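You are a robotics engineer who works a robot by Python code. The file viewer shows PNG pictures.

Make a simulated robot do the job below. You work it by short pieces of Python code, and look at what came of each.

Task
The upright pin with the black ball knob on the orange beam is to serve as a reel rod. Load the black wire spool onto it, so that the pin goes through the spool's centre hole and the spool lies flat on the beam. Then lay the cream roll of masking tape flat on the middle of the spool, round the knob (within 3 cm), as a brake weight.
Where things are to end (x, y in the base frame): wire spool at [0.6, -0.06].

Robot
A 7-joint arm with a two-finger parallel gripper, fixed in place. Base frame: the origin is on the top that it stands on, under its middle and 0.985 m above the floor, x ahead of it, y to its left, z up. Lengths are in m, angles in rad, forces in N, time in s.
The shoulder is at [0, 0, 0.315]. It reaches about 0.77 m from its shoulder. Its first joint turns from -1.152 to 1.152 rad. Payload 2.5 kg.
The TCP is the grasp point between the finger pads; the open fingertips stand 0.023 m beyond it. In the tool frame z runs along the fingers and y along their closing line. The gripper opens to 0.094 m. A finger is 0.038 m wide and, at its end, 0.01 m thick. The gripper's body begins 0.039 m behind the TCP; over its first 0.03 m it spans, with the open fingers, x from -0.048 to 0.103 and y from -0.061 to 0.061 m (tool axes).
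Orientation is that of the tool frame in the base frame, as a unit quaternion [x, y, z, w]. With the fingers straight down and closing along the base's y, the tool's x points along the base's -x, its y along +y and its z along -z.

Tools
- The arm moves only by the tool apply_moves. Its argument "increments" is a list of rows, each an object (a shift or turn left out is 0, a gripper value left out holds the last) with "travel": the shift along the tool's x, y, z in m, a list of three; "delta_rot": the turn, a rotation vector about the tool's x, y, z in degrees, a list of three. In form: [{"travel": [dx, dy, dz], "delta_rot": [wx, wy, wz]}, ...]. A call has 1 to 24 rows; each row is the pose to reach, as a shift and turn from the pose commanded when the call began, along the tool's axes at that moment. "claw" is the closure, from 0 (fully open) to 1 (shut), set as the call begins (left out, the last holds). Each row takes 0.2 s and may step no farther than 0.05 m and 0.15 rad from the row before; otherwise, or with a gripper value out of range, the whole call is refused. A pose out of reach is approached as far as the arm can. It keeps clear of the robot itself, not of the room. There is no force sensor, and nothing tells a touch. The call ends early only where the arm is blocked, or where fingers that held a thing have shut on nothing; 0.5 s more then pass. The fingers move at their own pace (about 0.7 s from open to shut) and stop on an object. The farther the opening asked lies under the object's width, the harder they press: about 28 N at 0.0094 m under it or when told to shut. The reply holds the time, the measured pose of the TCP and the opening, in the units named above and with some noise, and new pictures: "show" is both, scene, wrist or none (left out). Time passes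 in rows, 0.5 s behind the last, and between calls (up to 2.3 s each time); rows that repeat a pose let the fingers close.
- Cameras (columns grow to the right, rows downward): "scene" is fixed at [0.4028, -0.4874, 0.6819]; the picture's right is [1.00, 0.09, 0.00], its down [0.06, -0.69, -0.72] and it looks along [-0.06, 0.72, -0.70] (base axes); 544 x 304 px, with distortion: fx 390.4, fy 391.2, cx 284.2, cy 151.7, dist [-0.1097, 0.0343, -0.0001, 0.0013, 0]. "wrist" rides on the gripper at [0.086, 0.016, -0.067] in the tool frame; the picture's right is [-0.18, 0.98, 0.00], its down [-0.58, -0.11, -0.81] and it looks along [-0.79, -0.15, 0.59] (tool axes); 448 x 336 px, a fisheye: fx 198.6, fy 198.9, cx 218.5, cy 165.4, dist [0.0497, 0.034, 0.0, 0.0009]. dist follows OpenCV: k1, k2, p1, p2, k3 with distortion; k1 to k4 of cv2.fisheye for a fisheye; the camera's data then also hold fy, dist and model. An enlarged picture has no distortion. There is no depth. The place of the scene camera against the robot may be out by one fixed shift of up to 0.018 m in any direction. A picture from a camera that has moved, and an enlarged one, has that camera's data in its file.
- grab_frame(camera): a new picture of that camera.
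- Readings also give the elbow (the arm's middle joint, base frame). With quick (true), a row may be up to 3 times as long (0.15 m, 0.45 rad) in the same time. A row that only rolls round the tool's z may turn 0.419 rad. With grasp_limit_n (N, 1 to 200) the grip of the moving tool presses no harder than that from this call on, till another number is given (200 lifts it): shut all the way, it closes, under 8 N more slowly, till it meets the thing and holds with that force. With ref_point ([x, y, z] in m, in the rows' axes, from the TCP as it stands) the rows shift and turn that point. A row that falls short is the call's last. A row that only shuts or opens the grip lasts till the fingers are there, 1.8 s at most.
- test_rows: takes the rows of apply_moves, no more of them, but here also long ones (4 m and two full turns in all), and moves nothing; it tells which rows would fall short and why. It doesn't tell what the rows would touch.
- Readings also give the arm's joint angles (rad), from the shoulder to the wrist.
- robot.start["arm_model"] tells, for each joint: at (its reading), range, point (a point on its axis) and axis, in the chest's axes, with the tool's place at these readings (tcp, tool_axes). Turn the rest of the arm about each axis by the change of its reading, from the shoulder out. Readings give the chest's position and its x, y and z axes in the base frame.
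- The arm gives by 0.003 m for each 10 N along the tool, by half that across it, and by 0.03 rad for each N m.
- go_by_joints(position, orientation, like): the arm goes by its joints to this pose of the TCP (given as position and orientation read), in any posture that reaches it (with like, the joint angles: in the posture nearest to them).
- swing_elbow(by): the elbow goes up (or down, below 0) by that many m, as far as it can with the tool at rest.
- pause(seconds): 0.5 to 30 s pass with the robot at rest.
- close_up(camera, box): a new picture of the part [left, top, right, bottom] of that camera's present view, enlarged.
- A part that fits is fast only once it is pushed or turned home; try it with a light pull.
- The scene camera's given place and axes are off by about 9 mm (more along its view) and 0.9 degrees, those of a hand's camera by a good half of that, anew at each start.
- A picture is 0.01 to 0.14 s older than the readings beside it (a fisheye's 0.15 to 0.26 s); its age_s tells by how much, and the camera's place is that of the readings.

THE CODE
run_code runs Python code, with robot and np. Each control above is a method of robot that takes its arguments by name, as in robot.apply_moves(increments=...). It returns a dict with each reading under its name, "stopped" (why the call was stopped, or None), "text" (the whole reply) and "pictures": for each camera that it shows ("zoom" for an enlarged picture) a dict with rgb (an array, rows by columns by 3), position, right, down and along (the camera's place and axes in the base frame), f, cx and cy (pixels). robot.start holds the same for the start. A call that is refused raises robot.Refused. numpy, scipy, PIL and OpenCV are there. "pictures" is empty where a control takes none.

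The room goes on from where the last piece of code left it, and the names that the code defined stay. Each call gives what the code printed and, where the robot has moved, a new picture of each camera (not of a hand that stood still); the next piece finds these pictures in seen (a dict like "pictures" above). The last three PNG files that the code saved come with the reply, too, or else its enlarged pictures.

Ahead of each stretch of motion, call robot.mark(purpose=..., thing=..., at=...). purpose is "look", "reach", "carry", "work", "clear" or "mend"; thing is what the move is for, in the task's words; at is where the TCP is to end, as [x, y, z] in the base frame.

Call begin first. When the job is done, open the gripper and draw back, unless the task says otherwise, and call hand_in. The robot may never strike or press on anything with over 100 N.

Request:
begin()

```text
The code runs in /workdir/runs/start0.
t: 0.0
position: [0.3669, 0.2526, 0.3142]
orientation: [0.001, 1.0, 0.0, 0.001]
grip_width: 0.0942
joint angles: [-0.618, 0.456, -0.021, 1.501, 0.01, 1.187, 0.597]
elbow: [0.1281, 0.0925, 0.5744]
chest position: [-0.0001, 0.0006, 0.3153]
chest axes: [[1.0, -0.0002, 0.0], [0.0002, 1.0, 0.0], [0.0, 0.0, 1.0]]
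at 0 s; pictures: scene, wrist
```

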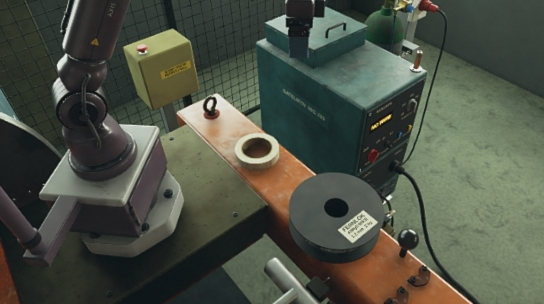

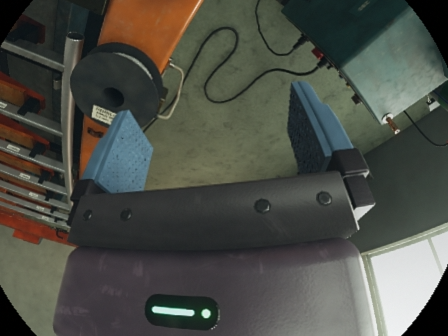

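```python
from PIL import Image
import json
s=robot.start
for k,v in s.items():
    if k!='pictures': print(k,v)
for c,p in s['pictures'].items():
    print(c,{k:v for k,v in p.items() if k!='rgb'})
r=robot.close_up(camera='scene',box=[270,150,460,304])
z1=r['pictures']['zoom']
print({k:v for k,v in z1.items() if k!='rgb'}, z1['rgb'].shape)
r=robot.close_up(camera='scene',box=[170,80,320,190])
z2=r['pictures']['zoom']
r=robot.close_up(camera='scene',box=[0,0,544,304])
z3=r['pictures']['zoom']
```

```text
stopped None
text t: 0.0
position: [0.3669, 0.2526, 0.3142]
orientation: [0.001, 1.0, 0.0, 0.001]
grip_width: 0.0942
joint angles: [-0.618, 0.456, -0.021, 1.501, 0.01, 1.187, 0.597]
elbow: [0.1281, 0.0925, 0.5744]
chest position: [-0.0001, 0.0006, 0.3153]
chest axes: [[1.0, -0.0002, 0.0], [0.0002, 1.0, 0.0], [0.0, 0.0, 1.0]]
t 0.0
position [0.3669, 0.2526, 0.3142]
orientation [0.001, 1.0, 0.0, 0.001]
grip_width 0.0942
joint angles [-0.618, 0.456, -0.021, 1.501, 0.01, 1.187, 0.597]
elbow [0.1281, 0.0925, 0.5744]
chest position [-0.0001, 0.0006, 0.3153]
chest axes [[1.0, -0.0002, 0.0], [0.0002, 1.0, 0.0], [0.0, 0.0, 1.0]]
arm_model {'at': [-0.61837, 0.45466, -0.02112, 1.50046, 0.00995, 1.1863, 0.59603], 'range': [[-1.11701, 1.11701], [-1.46608, 2.05949], [-2.56563, 2.56563], [0.03491, 2.56563], [-2.86234, 2.86234], [-2.00713, 2.00713], [-3.00197, 3.00197]], 'point': [[0.0, 0.0, -0.115], [0.0, 0.0, 0.0], [0.0322, 0.0229, 0.0809], [0.1277, 0.0902, 0.2575], [0.2097, 0.1461, 0.2469], [0.3663, 0.2522, 0.1704], [0.3663, 0.2522, 0.1064]], 'axis': [[0.0, 0.0, -1.0], [-0.5797, 0.8148, 0.0], [0.3578, 0.2546, 0.8984], [-0.5642, 0.8256, -0.0092], [0.7674, 0.5202, -0.3748], [-0.5611, 0.8277, 0.0], [0.0003, 0.0002, -1.0]], 'slides': [False, False, False, False, False, False, False], 'tcp':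 [0.3663, 0.2522, -0.0006], 'tool_axes': [[-1.0, 0.0003, -0.0003], [0.0003, 1.0, 0.0002], [0.0003, 0.0002, -1.0]]}
scene {'position': array([ 0.4028, -0.4874,  0.6819]), 'right': array([0.996 , 0.0891, 0.    ]), 'down': array([ 0.0619, -0.6926, -0.7187]), 'along': array([-0.064 ,  0.7158, -0.6953]), 'f': 390.4, 'cx': 284.2, 'cy': 151.7, 'fy': 391.2, 'dist': array([-1.097e-01,  3.430e-02, -1.000e-04,  1.300e-03,  0.000e+00]), 'model': 'radial', 'age_s': 0.078}
wrist {'position': array([0.2795, 0.2698, 0.3805]), 'right': array([1.837e-01, 9.830e-01, 4.000e-04]), 'down': array([ 0.5804, -0.1088,  0.807 ]), 'along': array([ 0.7933, -0.148 , -0.5905]), 'f': 198.6, 'cx': 218.5, 'cy': 165.4, 'fy': 198.9, 'dist': array([0.0497, 0.034 , 0.    , 0.0009]), 'model': 'fisheye', 'age_s': 0.221}
{'position': array([ 0.4028, -0.4874,  0.6819]), 'right': array([0.996 , 0.0891, 0.    ]), 'down': array([ 0.0619, -0.6926, -0.7187]), 'along': array([-0.064 ,  0.7158, -0.6953]), 'f': 752.6, 'cx': 110.4, 'cy': 3.2, 'age_s': 0.078} (307, 544, 3)
at 0 s; pictures: 002_zoom.png, 003_zoom.png, 004_zoom.png
```

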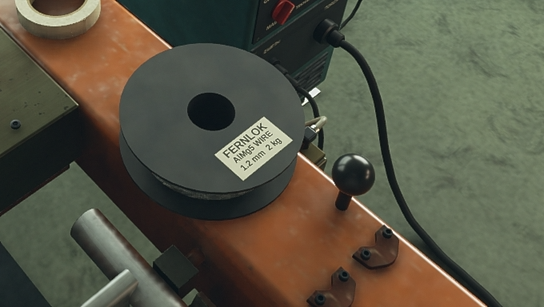

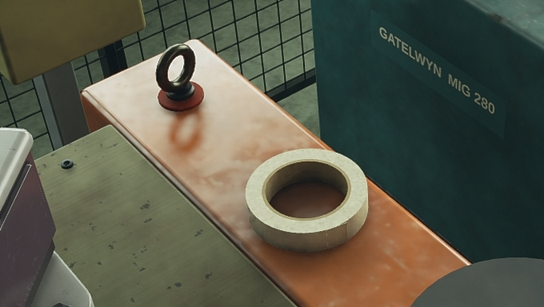

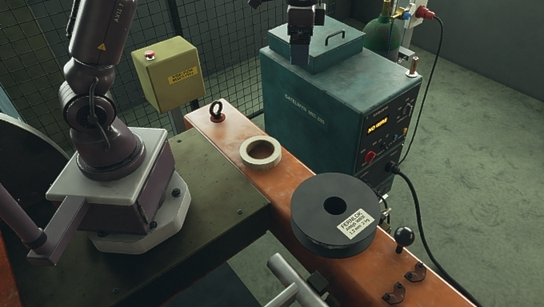

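```python
def cu(cam,box,name=None,scale=2):
    r=robot.close_up(camera=cam,box=box)
    z=r['pictures']['zoom']
    if name:
        im=Image.fromarray(z['rgb']); im=im.resize((im.width*scale,im.height*scale),Image.LANCZOS); im.save(name)
    print(name,{k:v for k,v in z.items() if k!='rgb'}, z['rgb'].shape)
    return z
zs=cu('scene',[275,165,400,270],'a.png')
zp=cu('scene',[370,215,460,304],'b.png')
zw=cu('wrist',[50,10,210,150],'c.png')
```

```text
a.png {'position': array([ 0.4028, -0.4874,  0.6819]), 'right': array([0.996 , 0.0891, 0.    ]), 'down': array([ 0.0619, -0.6926, -0.7187]), 'along': array([-0.064 ,  0.7158, -0.6953]), 'f': 1121.0, 'cx': 116.0, 'cy': -38.2, 'age_s': 0.078} (307, 544, 3)
b.png {'position': array([ 0.4028, -0.4874,  0.6819]), 'right': array([0.996 , 0.0891, 0.    ]), 'down': array([ 0.0619, -0.6926, -0.7187]), 'along': array([-0.064 ,  0.7158, -0.6953]), 'f': 1276.0, 'cx': -166.9, 'cy': -208.2, 'age_s': 0.078} (307, 544, 3)
c.png {'position': array([0.2795, 0.2698, 0.3805]), 'right': array([1.837e-01, 9.830e-01, 4.000e-04]), 'down': array([ 0.5804, -0.1088,  0.807 ]), 'along': array([ 0.7933, -0.148 , -0.5905]), 'f': 360.7, 'cx': 463.3, 'cy': 451.2, 'age_s': 0.221} (448, 448, 3)
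at 0 s; pictures: a.png, b.png, c.png
```

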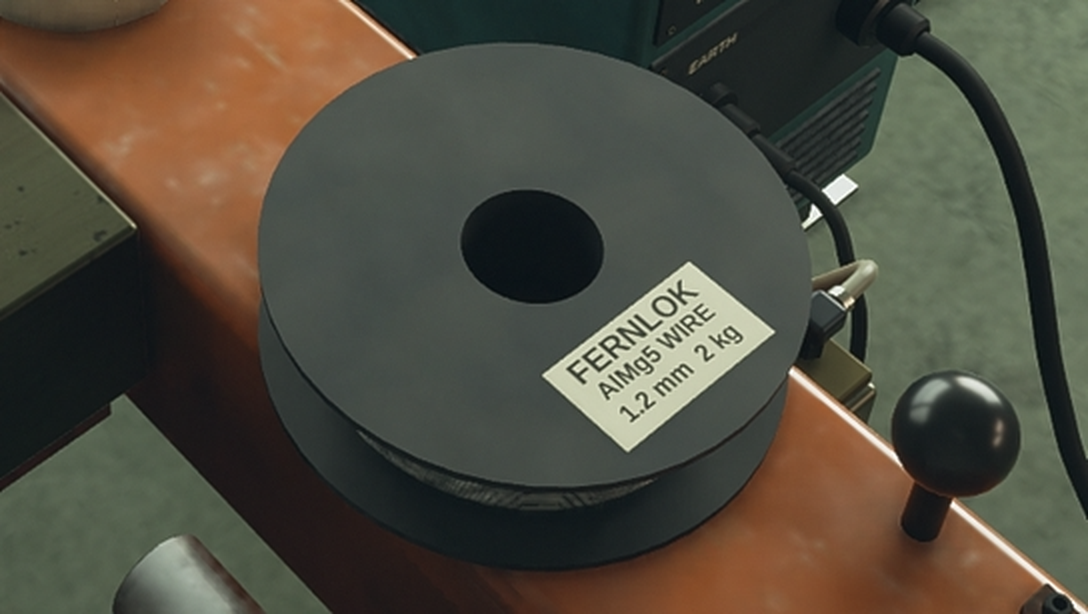

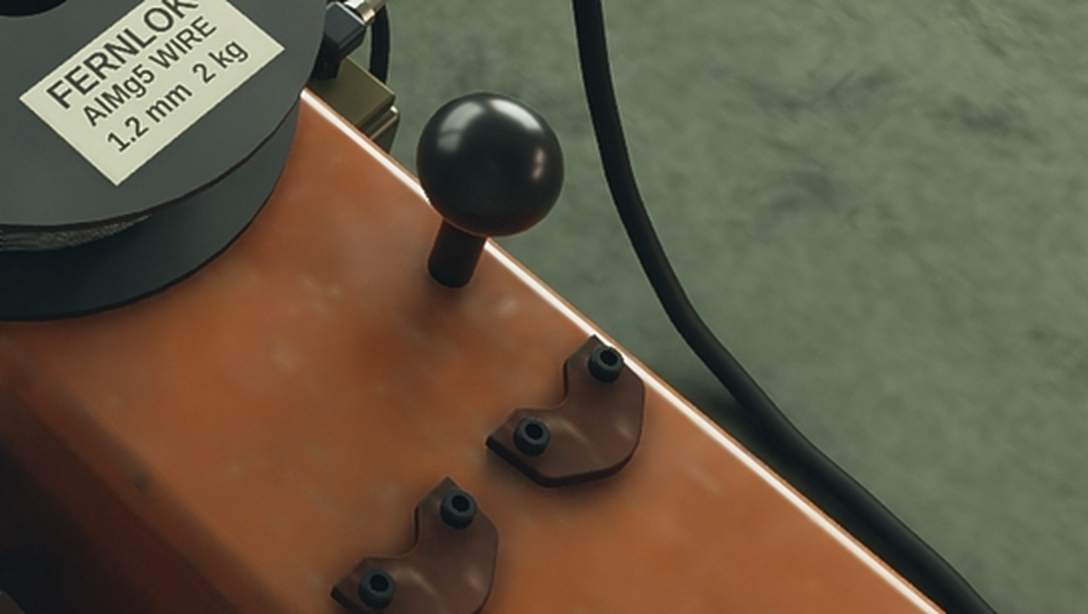

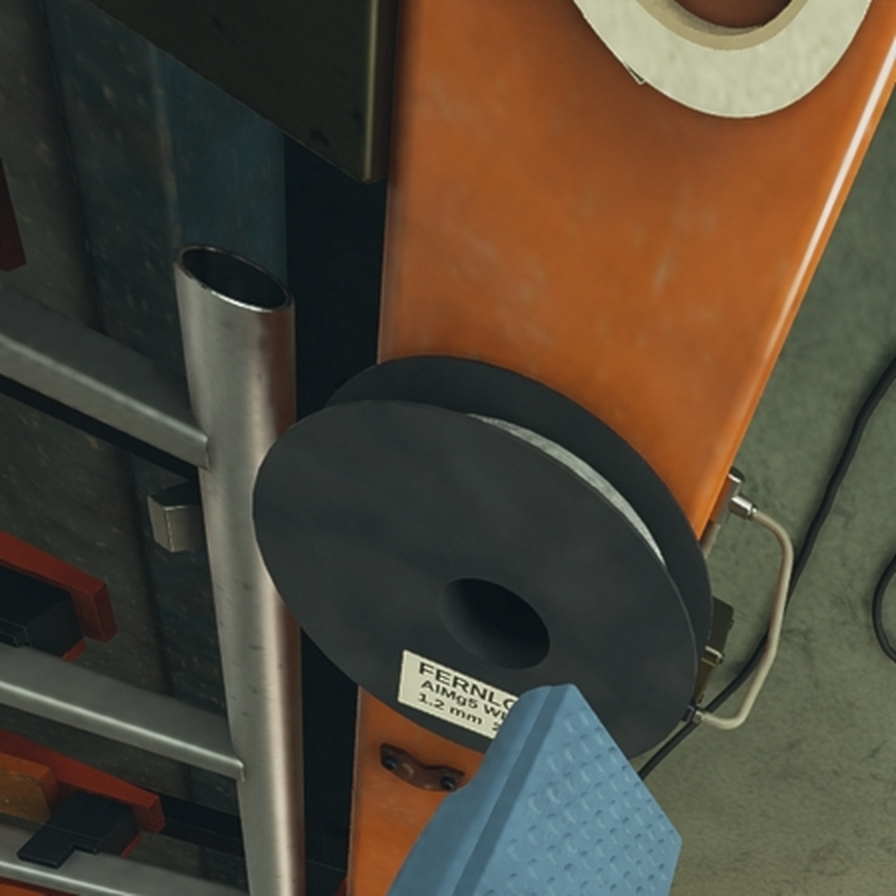

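```python
import cv2
from scipy.spatial.transform import Rotation as Rot
from scipy.optimize import least_squares
np.set_printoptions(precision=4,suppress=True,linewidth=150)
def ray(p,u,v):
    if p.get('model')=='fisheye':
        K=np.array([[p['f'],0,p['cx']],[0,p['fy'],p['cy']],[0,0,1]])
        x,y=cv2.fisheye.undistortPoints(np.array([[[u,v]]],float),K,np.array(p['dist'],float))[0,0]
    elif p.get('model')=='radial':
        K=np.array([[p['f'],0,p['cx']],[0,p['fy'],p['cy']],[0,0,1]])
        x,y=cv2.undistortPoints(np.array([[[u,v]]],float),K,np.array(p['dist'],float))[0,0]
    else:
        x=(u-p['cx'])/p['f']; y=(v-p['cy'])/p.get('fy',p['f'])
    d=x*np.array(p['right'])+y*np.array(p['down'])+np.array(p['along'])
    return np.array(p['position']),d/np.linalg.norm(d)
def proj(p,X):
    X=np.atleast_2d(X)-np.array(p['position'])
    C=np.stack([X@p['right'],X@p['down'],X@p['along']],1)
    if p.get('model')=='fisheye':
        r=np.hypot(C[:,0],C[:,1]); th=np.arctan2(r,C[:,2]); k=p['dist']
        td=th*(1+k[0]*th**2+k[1]*th**4+k[2]*th**6+k[3]*th**8)
        return np.stack([p['f']*td*C[:,0]/r+p['cx'],p['fy']*td*C[:,1]/r+p['cy']],1)
    if p.get('model')=='radial':
        K=np.array([[p['f'],0,p['cx']],[0,p['fy'],p['cy']],[0,0,1]])
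        return cv2.projectPoints(C,np.zeros(3),np.zeros(3),K,np.array(p['dist'],float))[0][:,0]
    return np.stack([p['f']*C[:,0]/C[:,2]+p['cx'],p.get('fy',p['f'])*C[:,1]/C[:,2]+p['cy']],1)
def tri(rays):
    A=np.zeros((3,3));b=np.zeros(3)
    for o,d in rays:
        M=np.eye(3)-np.outer(d,d);A+=M;b+=M@o
    X=np.linalg.solve(A,b)
    return X,[np.linalg.norm(np.cross(X-o,d)) for o,d in rays]
def onz(p,u,v,z):
    o,d=ray(p,u,v); return o+d*(z-o[2])/d[2]
h=lambda a:(a+0.5)/2-0.5
print('hole',tri([ray(zs,h(532),h(246)),ray(zw,h(494),h(622))]))
print('label c1',tri([ray(zs,h(542),h(376)),ray(zw,h(404),h(650))]))
print('label c2',tri([ray(zs,h(627),h(451)),ray(zw,h(398),h(701))]))
print('table corner',tri([ray(zs,h(136),h(228)),ray(zw,h(372),h(181))]))
print(onz(zs,h(136),h(228),0),onz(zw,h(372),h(181),0))
for z in [-0.01,0,0.01,0.02,0.03]:
    print(z,'pin base',onz(zp,h(451),h(270),z))
```

```text
hole (array([0.4578, 0.0111, 0.0438]), [np.float64(0.007669814184924533), np.float64(0.007669814184924542)])
label c1 (array([ 0.4614, -0.045 ,  0.0462]), [np.float64(0.006710972028650151), np.float64(0.006710972028650124)])
label c2 (array([ 0.489 , -0.0727,  0.0473]), [np.float64(0.006416355936279503), np.float64(0.0064163559362794605)])
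table corner (array([ 0.3081,  0.0498, -0.0084]), [np.float64(0.0089489154566312), np.float64(0.008948915456631172)])
[0.3181 0.0443 0.    ] [0.2989 0.0533 0.    ]
-0.01 pin base [ 0.6043 -0.0536 -0.01  ]
0 pin base [ 0.6014 -0.0599  0.    ]
0.01 pin base [ 0.5985 -0.0661  0.01  ]
0.02 pin base [ 0.5956 -0.0724  0.02  ]
0.03 pin base [ 0.5926 -0.0787  0.03  ]
at 0 s; pictures: none, as the robot has not moved
```

```python
from scipy.ndimage import map_coordinates, gaussian_filter
from PIL import ImageDraw
def circ(c,r,n=90,a0=0,a1=360):
    a=np.radians(np.linspace(a0,a1,n))
    return np.stack([c[0]+r*np.cos(a),c[1]+r*np.sin(a),np.full(n,c[2])],1)
def fitc(P):
    A=np.c_[2*P[:,0],2*P[:,1],np.ones(len(P))];b=(P[:,:2]**2).sum(1)
    x=np.linalg.lstsq(A,b,rcond=None)[0]; r=np.sqrt(x[2]+x[0]**2+x[1]**2)
    return x[:2],r,np.std(np.hypot(*(P[:,:2]-x[:2]).T)-r)
top=[(259,240),(300,132),(400,64),(520,42),(650,69),(750,140),(811,270),(780,385),(680,463),(550,486),(420,461),(300,372)]
hole=[(461,243),(480,205),(530,189),(580,205),(604,250),(585,287),(540,303),(485,286)]
bot=[(260,340),(290,440),(380,527),(540,570),(650,551),(740,490),(780,420)]
for z in [0.04,0.045,0.05,0.055]:
    print(z,'top',fitc(np.array([onz(zs,h(u),h(v),z) for u,v in top])),'hole',fitc(np.array([onz(zs,h(u),h(v),z) for u,v in hole])))
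for z in [-0.02,-0.01,0]:
    print(z,'bot',fitc(np.array([onz(zs,h(u),h(v),z) for u,v in bot])))
zt=cu('scene',[225,125,290,178],'a.png')
zg=cu('scene',[265,0,345,70],'b.png')
zb=cu('scene',[30,110,200,270],'c.png')
```

```text
0.04 top (array([0.4657, 0.018 ]), np.float64(0.09900363320506977), np.float64(0.0009708696321590624)) hole (array([0.4657, 0.0183]), np.float64(0.025613345076458443), np.float64(0.0003797671226477775))
0.045 top (array([0.4652, 0.014 ]), np.float64(0.09823245675075314), np.float64(0.0009633071642344872)) hole (array([0.4652, 0.0144]), np.float64(0.025413833119172342), np.float64(0.00037680897400589093))
0.05 top (array([0.4647, 0.0101]), np.float64(0.09746128029643665), np.float64(0.0009557446963098878)) hole (array([0.4647, 0.0105]), np.float64(0.025214321161888344), np.float64(0.0003738508253639629))
0.055 top (array([0.4642, 0.0062]), np.float64(0.09669010384212227), np.float64(0.0009481822283852893)) hole (array([0.4642, 0.0065]), np.float64(0.025014809204594268), np.float64(0.00037089267672206624))
-0.02 bot (array([0.4664, 0.022 ]), np.float64(0.09882710160900154), np.float64(0.0004346238878089133))
-0.01 bot (array([0.4655, 0.0147]), np.float64(0.09741910756983571), np.float64(0.0004284317822695279))
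0 bot (array([0.4646, 0.0074]), np.float64(0.09601111353067078), np.float64(0.0004222396767301471))
a.png {'position': array([ 0.4028, -0.4874,  0.6819]), 'right': array([0.996 , 0.0891, 0.    ]), 'down': array([ 0.0619, -0.6926, -0.7187]), 'along': array([-0.064 ,  0.7158, -0.6953]), 'f': 2259.0, 'cx': 427.1, 'cy': 154.5, 'age_s': 0.078} (307, 544, 3)
b.png {'position': array([ 0.4028, -0.4874,  0.6819]), 'right': array([0.996 , 0.0891, 0.    ]), 'down': array([ 0.0619, -0.6926, -0.7187]), 'along': array([-0.064 ,  0.7158, -0.6953]), 'f': 1658.3, 'cx': 182.1, 'cy': 654.9, 'age_s': 0.078} (307, 544, 3)
c.png {'position': array([ 0.4028, -0.4874,  0.6819]), 'right': array([0.996 , 0.0891, 0.    ]), 'down': array([ 0.0619, -0.6926, -0.7187]), 'along': array([-0.064 ,  0.7158, -0.6953]), 'f': 712.2, 'cx': 560.0, 'cy': 79.4, 'age_s': 0.078} (307, 544, 3)
at 0 s; pictures: a.png, b.png, c.png
```

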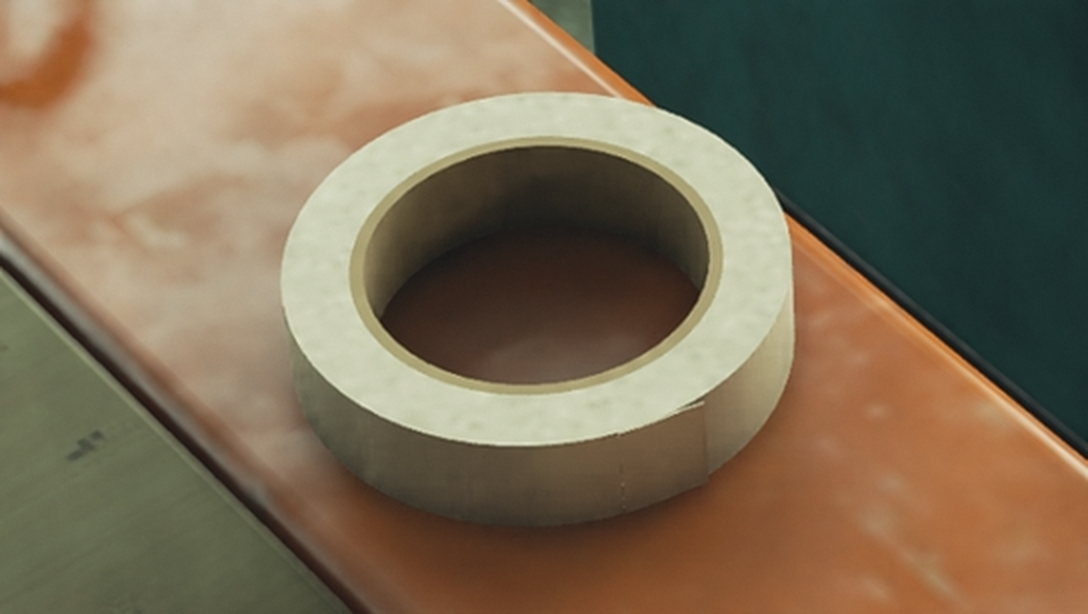

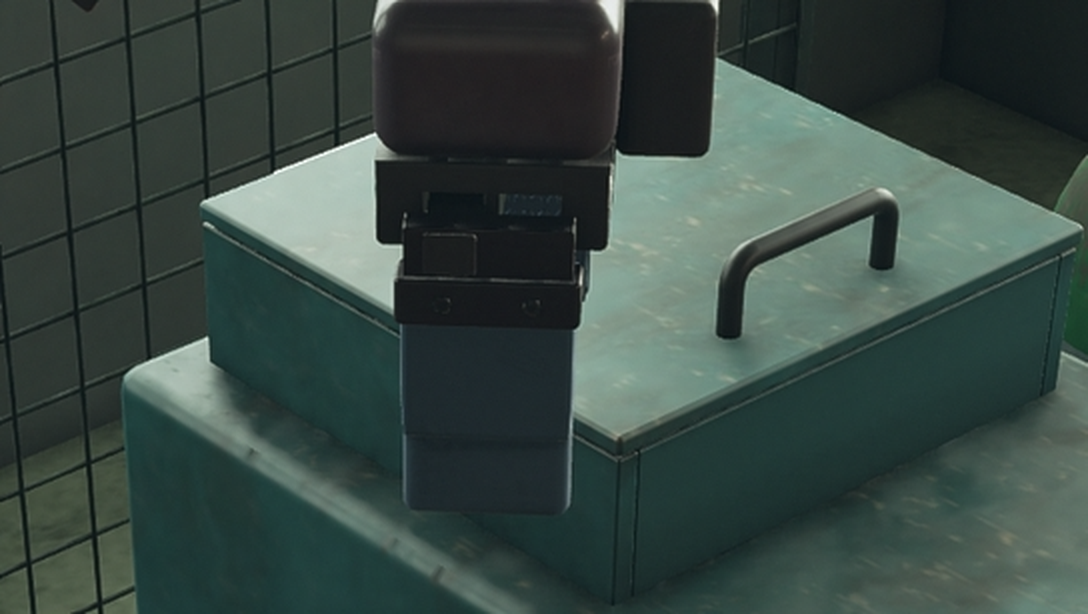

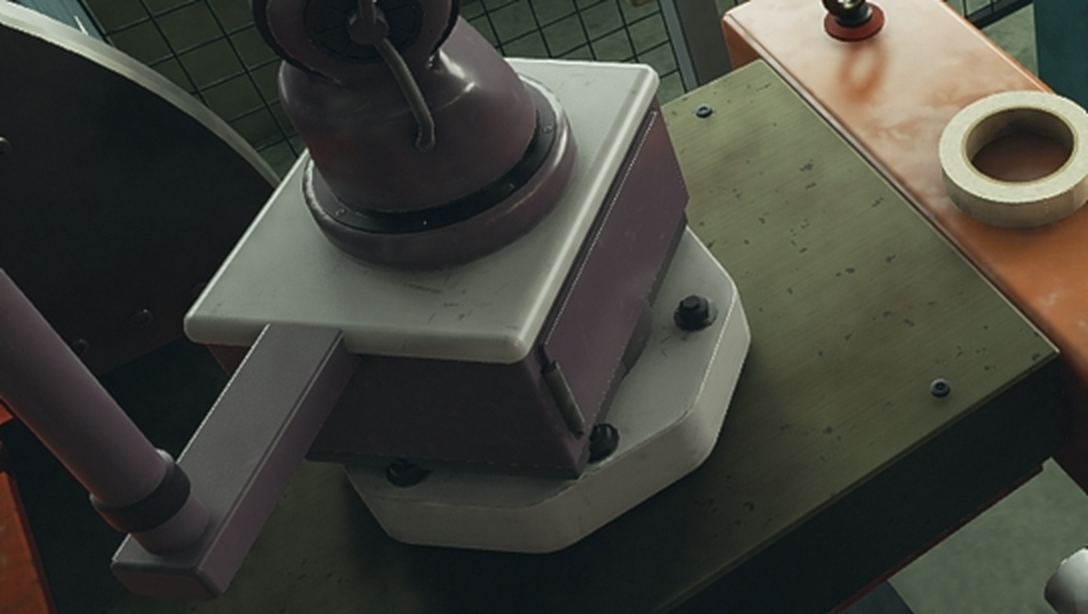

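```python
zb0=-0.02
pb=onz(zp,h(451),h(269),zb0); print('pin base',pb)
o,d=ray(zp,h(490.5),h(164))
X,e=tri([(o,d),(pb,np.array([0,0,1.]))]); print('knob',X,e)
for u,v in [(417,164),(564,168),(487,92),(494,236)]:
    o2,d2=ray(zp,h(u),h(v)); print(np.linalg.norm(np.cross(X-o2,d2)))
print('pin w',np.linalg.norm(onz(zp,h(428),h(264),zb0)-onz(zp,h(474),h(275),zb0)))
tt=[(281,280),(330,175),(430,110),(550,92),(680,120),(760,180),(792,260),(740,375),(620,432),(510,445),(380,416),(305,345)]
ti=[(364,275),(400,200),(540,145),(660,180),(709,255),(660,343),(530,385),(410,347)]
tb=[(297,385),(360,478),(520,526),(690,492),(795,350)]
for z in [0.0,0.005,0.01]:
    print(z,fitc(np.array([onz(zt,h(u),h(v),z) for u,v in tt])),fitc(np.array([onz(zt,h(u),h(v),z) for u,v in ti])))
print(fitc(np.array([onz(zt,h(u),h(v),zb0) for u,v in tb])))
print('far edge',onz(zp,h(305),h(92),zb0),onz(zp,h(930),h(608),zb0),onz(zt,h(510),h(0),zb0))
print('near edge',onz(zp,h(60),h(380),zb0),onz(zp,h(300),h(600),zb0),onz(zt,h(0),h(225),zb0))
print('clamps',[onz(zp,h(u),h(v),zb0+0.006) for u,v in [(486,440),(596,336),(448,478),(333,592)]],[onz(zp,h(u),h(v),zb0+0.014) for u,v in [(533,432),(607,358),(459,504)]])
print('finger tip proj',proj(zg,[[0.3669-0.019,0.2526-0.057,0.3142-0.023],[0.3669+0.019,0.2526-0.057,0.3142-0.023]])*2+0.5)
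print('base axis proj',proj(zb,[[0,0,0],[0,0,0.2],[0,0,0.315]])*2+0.5)
```

```text
pin base [ 0.6073 -0.047  -0.02  ]
knob [ 0.6069 -0.0468  0.0375] [np.float64(0.0003402010641521865), np.float64(0.00034020106415221733)]
0.021088079602775103
0.020079008872503374
0.02090809898352614
0.020392144485004614
pin w 0.013932856615441764
0.0 (array([0.2694, 0.2233]), np.float64(0.05609061867930926), np.float64(0.0006045664188099895)) (array([0.2693, 0.2234]), np.float64(0.03771963432669746), np.float64(0.00038657908477908703))
0.005 (array([0.2703, 0.2181]), np.float64(0.055679336829481646), np.float64(0.0006001334636933361)) (array([0.2703, 0.2182]), np.float64(0.03744305686426296), np.float64(0.0003837445116394872))
0.01 (array([0.2713, 0.2129]), np.float64(0.05526805497965533), np.float64(0.0005957005085766609)) (array([0.2713, 0.213 ]), np.float64(0.037166479401830384), np.float64(0.0003809099384998819))
(array([0.271 , 0.2177]), np.float64(0.05542342825309019), np.float64(0.000298976601023143))
far edge [ 0.5681  0.0152 -0.02  ] [ 0.7267 -0.1434 -0.02  ] [ 0.2461  0.3344 -0.02  ]
near edge [ 0.4859 -0.0954 -0.02  ] [ 0.5514 -0.1568 -0.02  ] [ 0.1418  0.2454 -0.02  ]
clamps [array([ 0.6083, -0.1068, -0.014 ]), array([ 0.6459, -0.0699, -0.014 ]), array([ 0.5958, -0.1196, -0.014 ]), array([ 0.5595, -0.1565, -0.014 ])] [array([ 0.6198, -0.1074, -0.006 ]), array([ 0.6452, -0.0817, -0.006 ]), array([ 0.5956, -0.1315, -0.006 ])]
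finger tip proj [[391.5038 461.0377]
 [556.4033 468.5689]]
base axis proj [[520.1179 373.3916]
 [402.4821 126.8572]
 [311.3174 -64.2003]]
at 0 s; pictures: none, as the robot has not moved
```

```python
zq=cu('scene',[235,200,385,304],'a.png')
fr=[robot.grab_frame(camera='wrist')['pictures']['wrist'] for i in range(6)]
W0=dict(fr[0]); W0['rgb']=np.mean([f['rgb'] for f in fr],0).astype(np.uint8)
for f in fr: print(f['position'],f['right'],f['along'])
Image.fromarray(W0['rgb']).resize((448*3,336*3),Image.LANCZOS).save('b.png')
zf=cu('wrist',[270,70,390,250],'c.png')
print(tri([ray(zs,h(160),h(560)),ray(zw,h(235),h(277))]))
```

```text
a.png {'position': array([ 0.4028, -0.4874,  0.6819]), 'right': array([0.996 , 0.0891, 0.    ]), 'down': array([ 0.0619, -0.6926, -0.7187]), 'along': array([-0.064 ,  0.7158, -0.6953]), 'f': 1118.1, 'cx': 196.3, 'cy': -138.4, 'age_s': 0.078} (307, 544, 3)
[0.2795 0.2698 0.3805] [0.1837 0.983  0.0004] [ 0.7933 -0.148  -0.5905]
[0.2795 0.2698 0.3805] [0.1837 0.983  0.0004] [ 0.7933 -0.148  -0.5905]
[0.2795 0.2698 0.3805] [0.1837 0.983  0.0004] [ 0.7933 -0.148  -0.5905]
[0.2795 0.2698 0.3805] [0.1837 0.983  0.0004] [ 0.7933 -0.148  -0.5905]
[0.2795 0.2698 0.3805] [0.1837 0.983  0.0004] [ 0.7933 -0.148  -0.5905]
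[0.2795 0.2698 0.3805] [0.1837 0.983  0.0004] [ 0.7933 -0.148  -0.5905]
c.png {'position': array([0.2795, 0.2698, 0.3805]), 'right': array([0.1837, 0.983 , 0.0004]), 'down': array([ 0.5804, -0.1088,  0.807 ]), 'along': array([ 0.7933, -0.148 , -0.5905]), 'f': 371.2, 'cx': -40.6, 'cy': 239.1, 'age_s': 0.221} (448, 448, 3)
(array([ 0.3281, -0.0652, -0.0553]), [np.float64(0.010338777396714224), np.float64(0.010338777396714197)])
at 0 s; pictures: a.png, b.png, c.png
```

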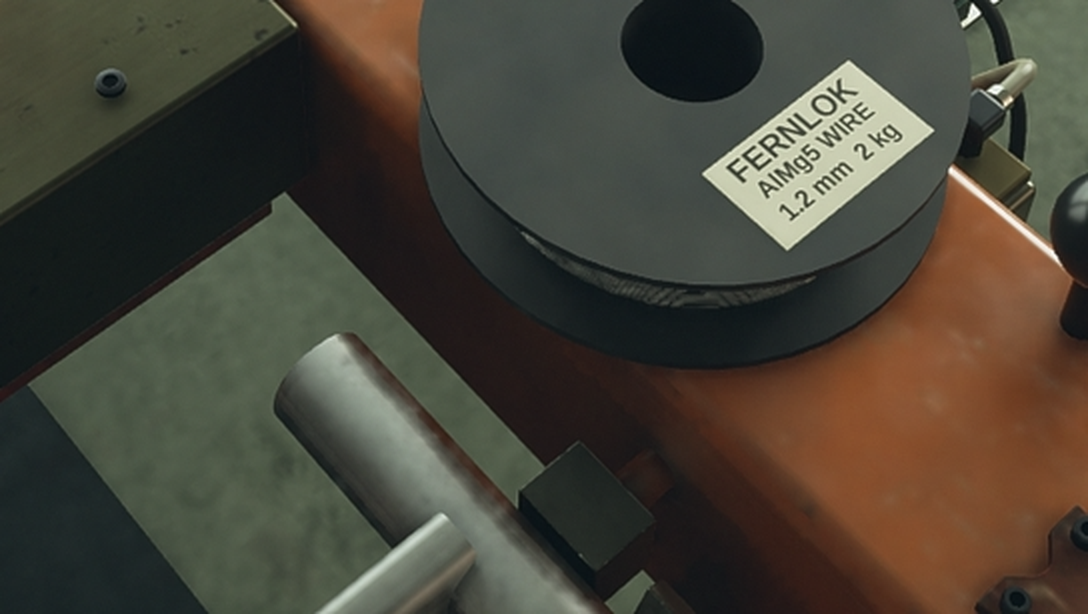

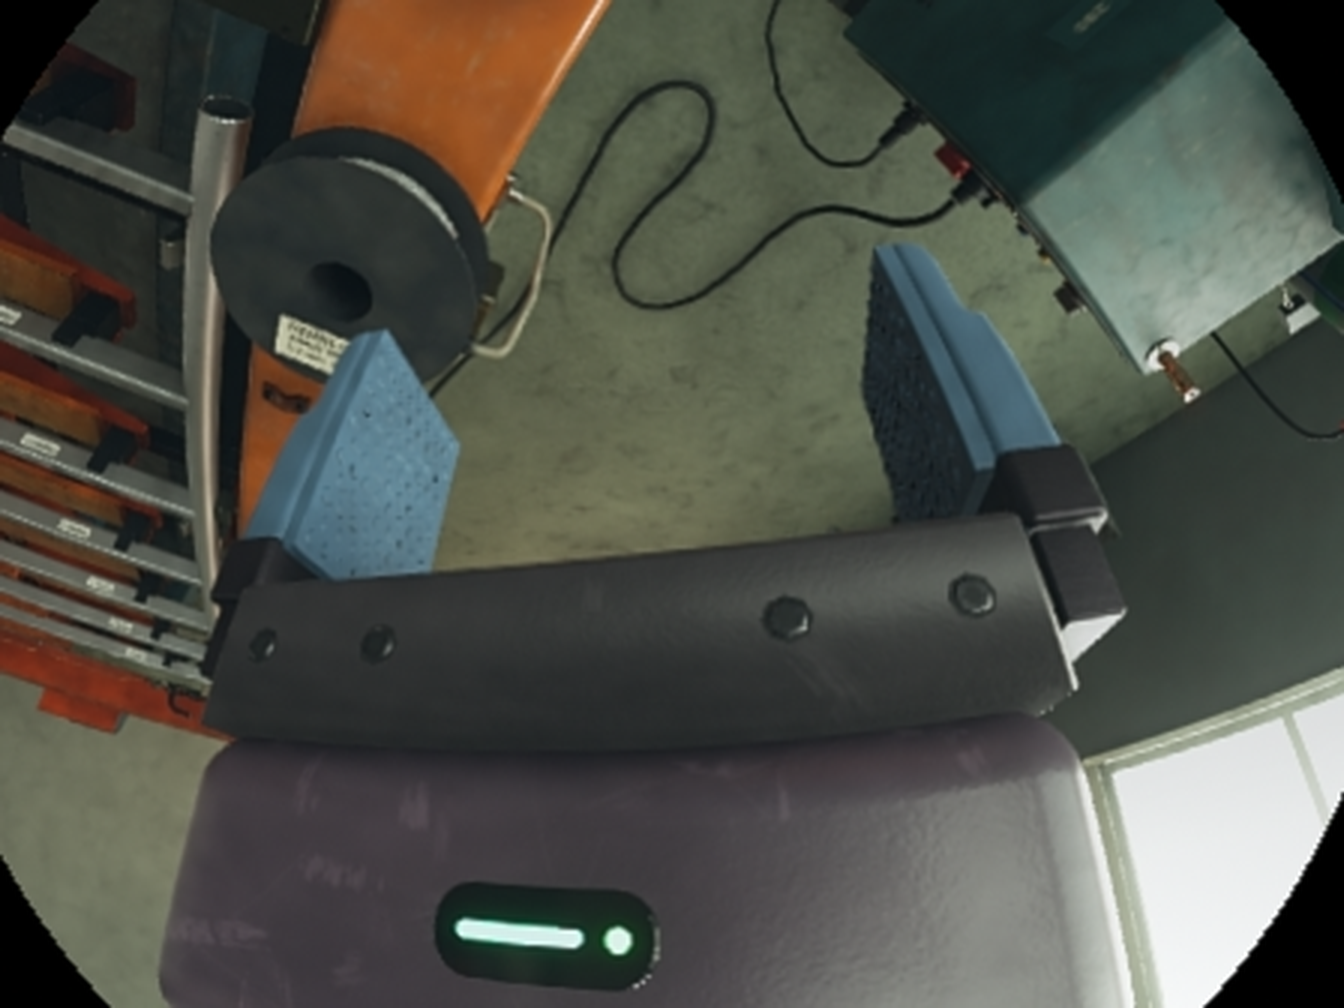

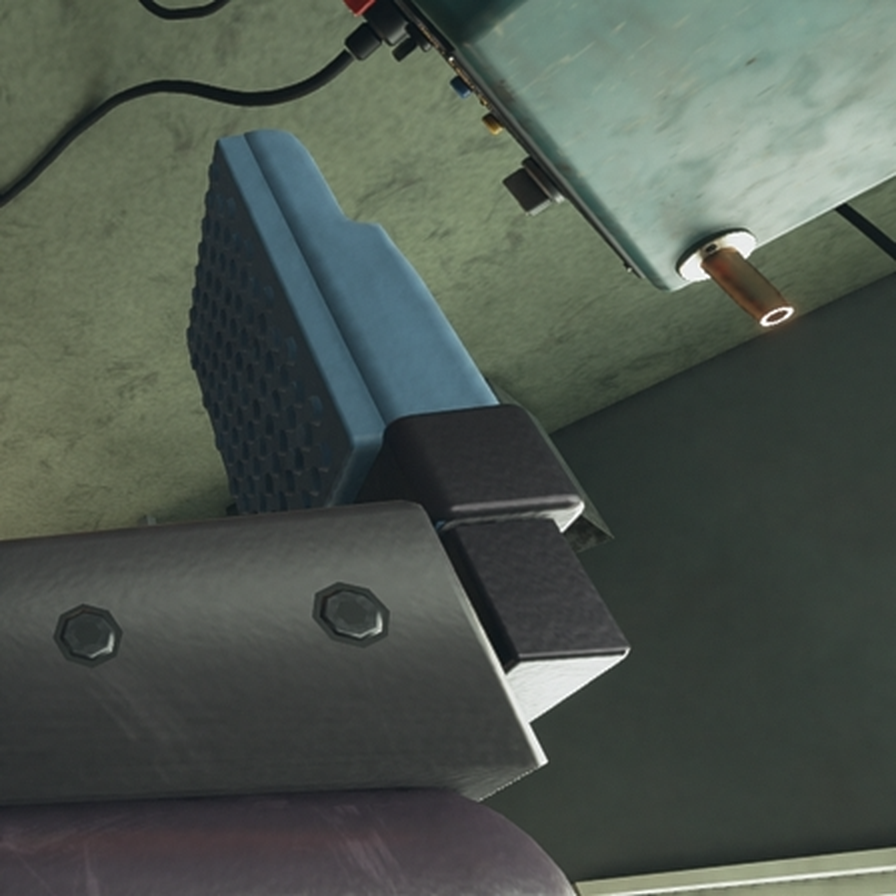

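```python
def plane(p,a,b):
    o,d1=ray(p,h(a[0]),h(a[1])); _,d2=ray(p,h(b[0]),h(b[1])); n=np.cross(d1,d2); return n/np.linalg.norm(n)
d=np.cross(plane(zq,(440,514),(318,612)),plane(zw,(205,436),(0,290))); print('rung dir',d/np.linalg.norm(d))
d=np.cross(plane(zq,(355,337),(605,606)),plane(zw,(294,305),(302,890))); print('tube dir',d/np.linalg.norm(d))
print('rung root',tri([ray(zq,h(458),h(535)),ray(zw,h(207),h(450))]))
am=robot.start['arm_model']
def fk(q):
    pts=np.array(am['point']);ax=np.array(am['axis']);tcp=np.array(am['tcp']);R=np.array(am['tool_axes']).T
    for i in range(7):
        r=Rot.from_rotvec(ax[i]/np.linalg.norm(ax[i])*(q[i]-am['at'][i])).as_matrix()
        tcp=pts[i]+r@(tcp-pts[i]);R=r@R
        pts[i+1:]=pts[i]+(pts[i+1:]-pts[i])@r.T; ax[i+1:]=ax[i+1:]@r.T
    return tcp+[0,0,0.315],R,pts+[0,0,0.315]
print(max(np.linalg.norm(fk([0,0,0,e,0,0,0])[2][5]-[0,0,0.315]) for e in np.linspace(0.035,1,50)))
# finger corners in wrist picture
P0=np.array(s['position']);R0=Rot.from_quat(s['orientation']).as_matrix()
for c in [(0.019,0.047,0.023),(0.019,-0.047,0.023),(-0.019,-0.047,0.023),(-0.019,0.047,0.023),(0.019,0.047,-0.023),(0.019,-0.047,-0.023)]:
    print(c,(proj(W0,P0+R0@np.array(c))+0.5)*3-0.5)
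zf2=cu('wrist',[60,95,170,215],'a.png')
zwm=cu('wrist',[270,0,420,140],'b.png')
zsm=cu('scene',[345,40,445,185],'c.png',3)
```

```text
rung dir [-0.746  -0.6222 -0.2374]
tube dir [-0.7071  0.7071 -0.0092]
rung root (array([ 0.3836, -0.1363, -0.0406]), [np.float64(0.009850274265152762), np.float64(0.009850274265152817)])
0.6025051195987413
(0.019, 0.047, 0.023) [[882.7222 304.8451]]
(0.019, -0.047, 0.023) [[413.0052 374.4577]]
(-0.019, -0.047, 0.023) [[483.349  484.0138]]
(-0.019, 0.047, 0.023) [[867.1113 439.1125]]
(0.019, 0.047, -0.023) [[962.8708 508.2403]]
(0.019, -0.047, -0.023) [[345.7726 568.7678]]
a.png {'position': array([0.2795, 0.2698, 0.3805]), 'right': array([0.1837, 0.983 , 0.0004]), 'down': array([ 0.5804, -0.1088,  0.807 ]), 'along': array([ 0.7933, -0.148 , -0.5905]), 'f': 595.0, 'cx': 595.6, 'cy': 264.8, 'age_s': 0.221} (448, 448, 3)
b.png {'position': array([0.2795, 0.2698, 0.3805]), 'right': array([0.1837, 0.983 , 0.0004]), 'down': array([ 0.5804, -0.1088,  0.807 ]), 'along': array([ 0.7933, -0.148 , -0.5905]), 'f': 222.5, 'cx': -29.4, 'cy': 477.0, 'age_s': 0.221} (448, 448, 3)
c.png {'position': array([ 0.4028, -0.4874,  0.6819]), 'right': array([0.996 , 0.0891, 0.    ]), 'down': array([ 0.0619, -0.6926, -0.7187]), 'along': array([-0.064 ,  0.7158, -0.6953]), 'f': 809.0, 'cx': 38.0, 'cy': 236.9, 'age_s': 0.078} (307, 544, 3)
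at 0 s; pictures: a.png, b.png, c.png
```

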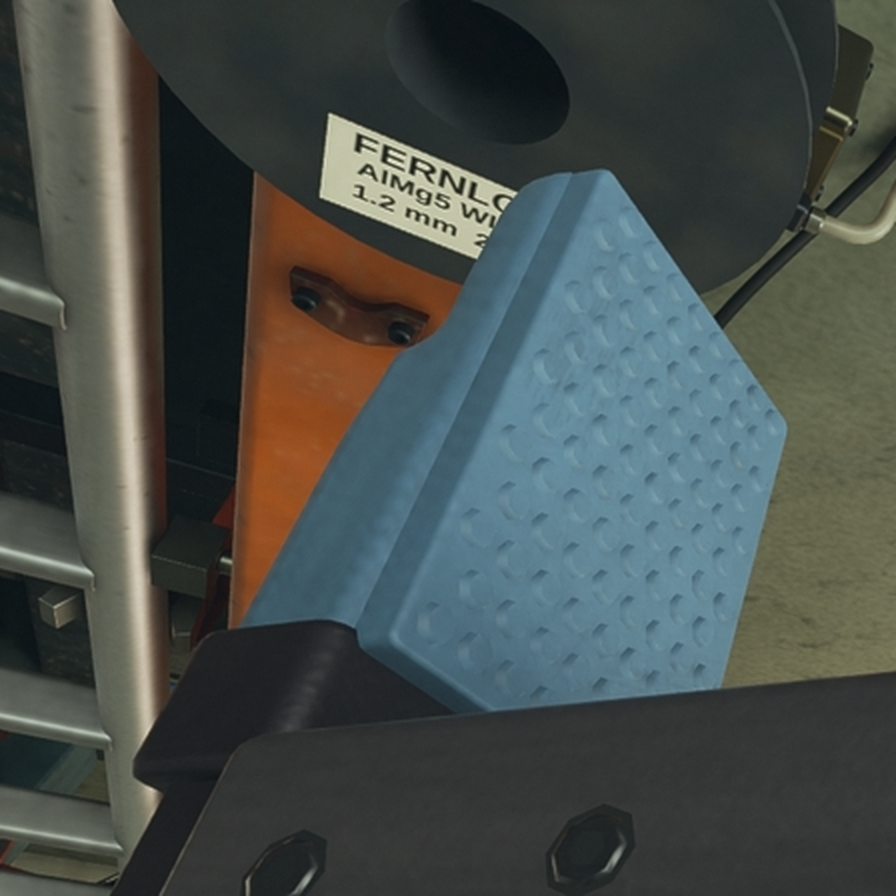

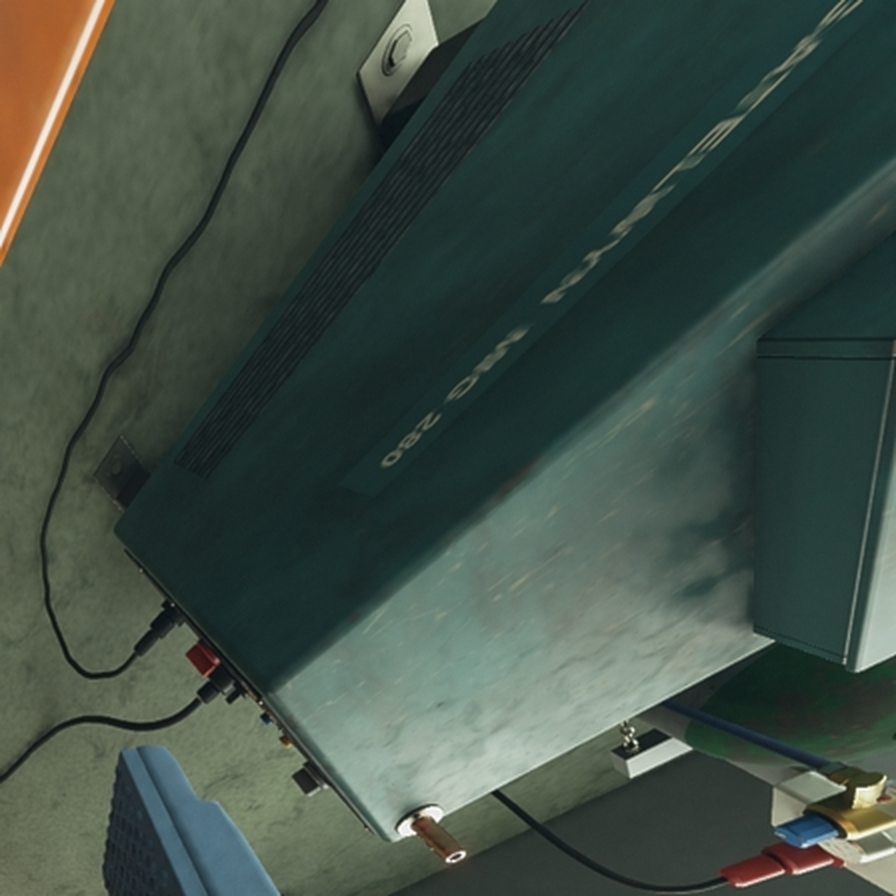

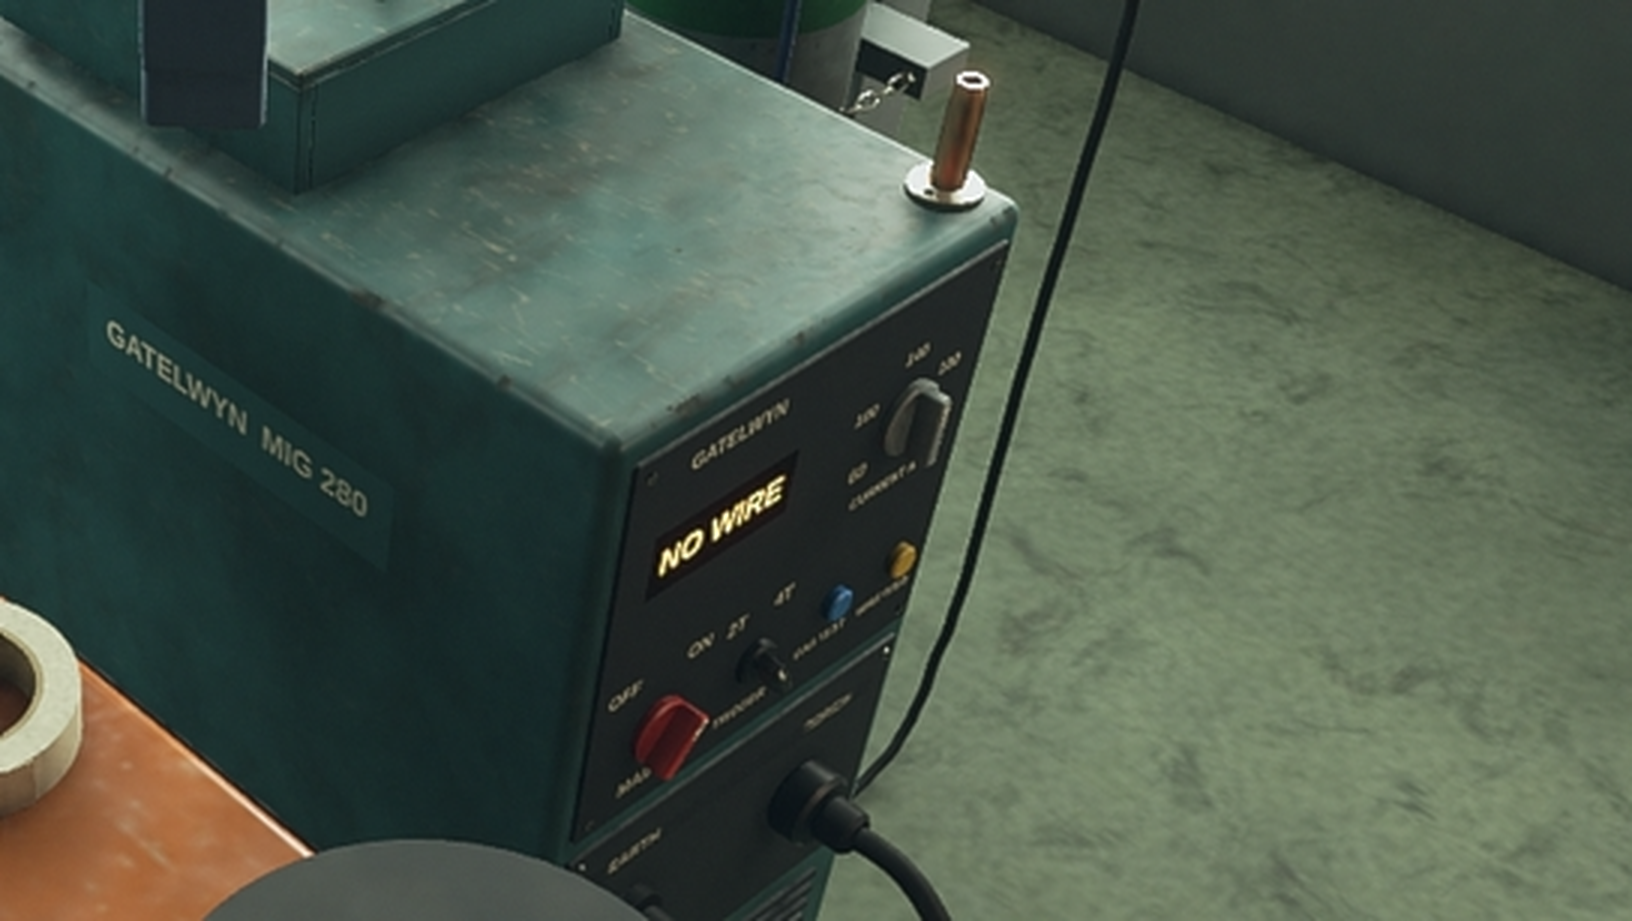

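```python
def corr(p,c):
    q=dict(p); R=np.stack([p['right'],p['down'],p['along']],1)
    U,_,Vt=np.linalg.svd(R);R=U@Vt
    q['position']=np.array(p['position'])+R@c[:3]
    R2=R@Rot.from_rotvec(c[3:6]).as_matrix()
    q['right'],q['down'],q['along']=R2.T
    return q
def rays(p,uv):
    uv=np.atleast_2d(uv)
    d=np.outer((uv[:,0]-p['cx'])/p['f'],p['right'])+np.outer((uv[:,1]-p['cy'])/p['f'],p['down'])+p['along']
    return np.array(p['position']),d/np.linalg.norm(d,axis=1)[:,None]
def refine(p,uv,nrm,w=3,thr=3):
    img=p['rgb'].astype(float); img=np.stack([gaussian_filter(img[...,k],0.7) for k in range(3)],-1)
    out=[];ss=np.arange(-w,w+0.01,0.1)
    for a,n in zip(uv,nrm):
        if not(w+2<a[0]<img.shape[1]-w-3 and w+2<a[1]<img.shape[0]-w-3): continue
        tg=np.array([-n[1],n[0]]);pr=0
        for o in (-1.5,0,1.5):
            q=a+np.outer(ss,n)+o*tg
            pr=pr+np.stack([map_coordinates(img[...,k],[q[:,1],q[:,0]],order=1) for k in range(3)],1)/3
        g=gaussian_filter(np.linalg.norm(np.gradient(pr,0.1,axis=0),axis=1),4)
        i=g.argmax()
        if g[i]>thr and 2<i<len(ss)-3: out.append(a+ss[i]*n)
    return np.array(out)
def ell_edges(p,pts,n=80,w=3,keep=None,thr=3):
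    pts=h(np.array(pts,float))
    (cx,cy),(a,b),an=cv2.fitEllipse(pts.astype(np.float32));an=np.radians(an)
    t=np.linspace(0,2*np.pi,n,endpoint=False);Rm=np.array([[np.cos(an),-np.sin(an)],[np.sin(an),np.cos(an)]])
    uv=np.stack([a/2*np.cos(t),b/2*np.sin(t)],1)@Rm.T+[cx,cy]
    nr=np.stack([b*np.cos(t),a*np.sin(t)],1)@Rm.T;nr/=np.linalg.norm(nr,axis=1)[:,None]
    if keep is not None:
        m=np.array([keep(*(2*q)) for q in uv]);uv=uv[m];nr=nr[m]
    return refine(p,uv,nr,w,thr)
def show(p,sets,name,scale=2):
    im=Image.fromarray(p['rgb']);im=im.resize((im.width*scale,im.height*scale),Image.LANCZOS);d=ImageDraw.Draw(im)
    for uv,col in zip(sets,['red','lime','cyan','yellow','magenta','white']*3):
        for u,v in (np.atleast_2d(uv)+0.5)*scale-0.5: d.ellipse([u-1,v-1,u+1,v+1],fill=col)
    im.save(name)
e_st=ell_edges(zs,top); e_sh=ell_edges(zs,hole,40)
e_sb=ell_edges(zs,bot+[(520,150)],keep=lambda u,v:v>400,w=4)
e_wt=ell_edges(zw,[(253,505),(290,430),(390,400),(500,422),(600,490),(675,590),(696,680),(670,745),(440,735),(350,680),(280,590)],keep=lambda u,v:not(u>470 and u<660 and v>670))
e_wh=ell_edges(zw,[(439,603),(470,578),(520,592),(550,640),(520,667),(470,651)],30)
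e_wb=refine(zw,h(np.array([(345,383),(380,362),(430,355),(480,361),(530,378),(580,408),(630,452),(670,503),(698,555),(712,620)],float)),np.array([(-.7,-.7),(-.3,-.95),(0,-1),(.2,-.98),(.45,-.9),(.6,-.8),(.7,-.7),(.85,-.5),(.95,-.3),(1,0)]))
e_tt=ell_edges(zt,tt);e_ti=ell_edges(zt,ti,50,w=2,keep=lambda u,v:v<250 or v>325)
e_wtt=refine(zw,h(np.array([(585,22),(610,52),(665,96),(700,112),(740,118),(780,110),(820,82),(850,42),(862,18)],float)),np.array([(-.8,.6),(-.7,.7),(-.5,.85),(-.3,.95),(0,1),(.4,.9),(.7,.7),(.85,.5),(.9,.4)]))
e_k=ell_edges(zp,[(417,164),(564,168),(487,92),(494,236),(440,110),(543,217)],40)
show(zs,[e_st,e_sh,e_sb],'a.png');show(zw,[e_wt,e_wh,e_wb,e_wtt],'b.png');show(zt,[e_tt,e_ti],'c.png')
```

```text
at 0 s; pictures: a.png, b.png, c.png
```

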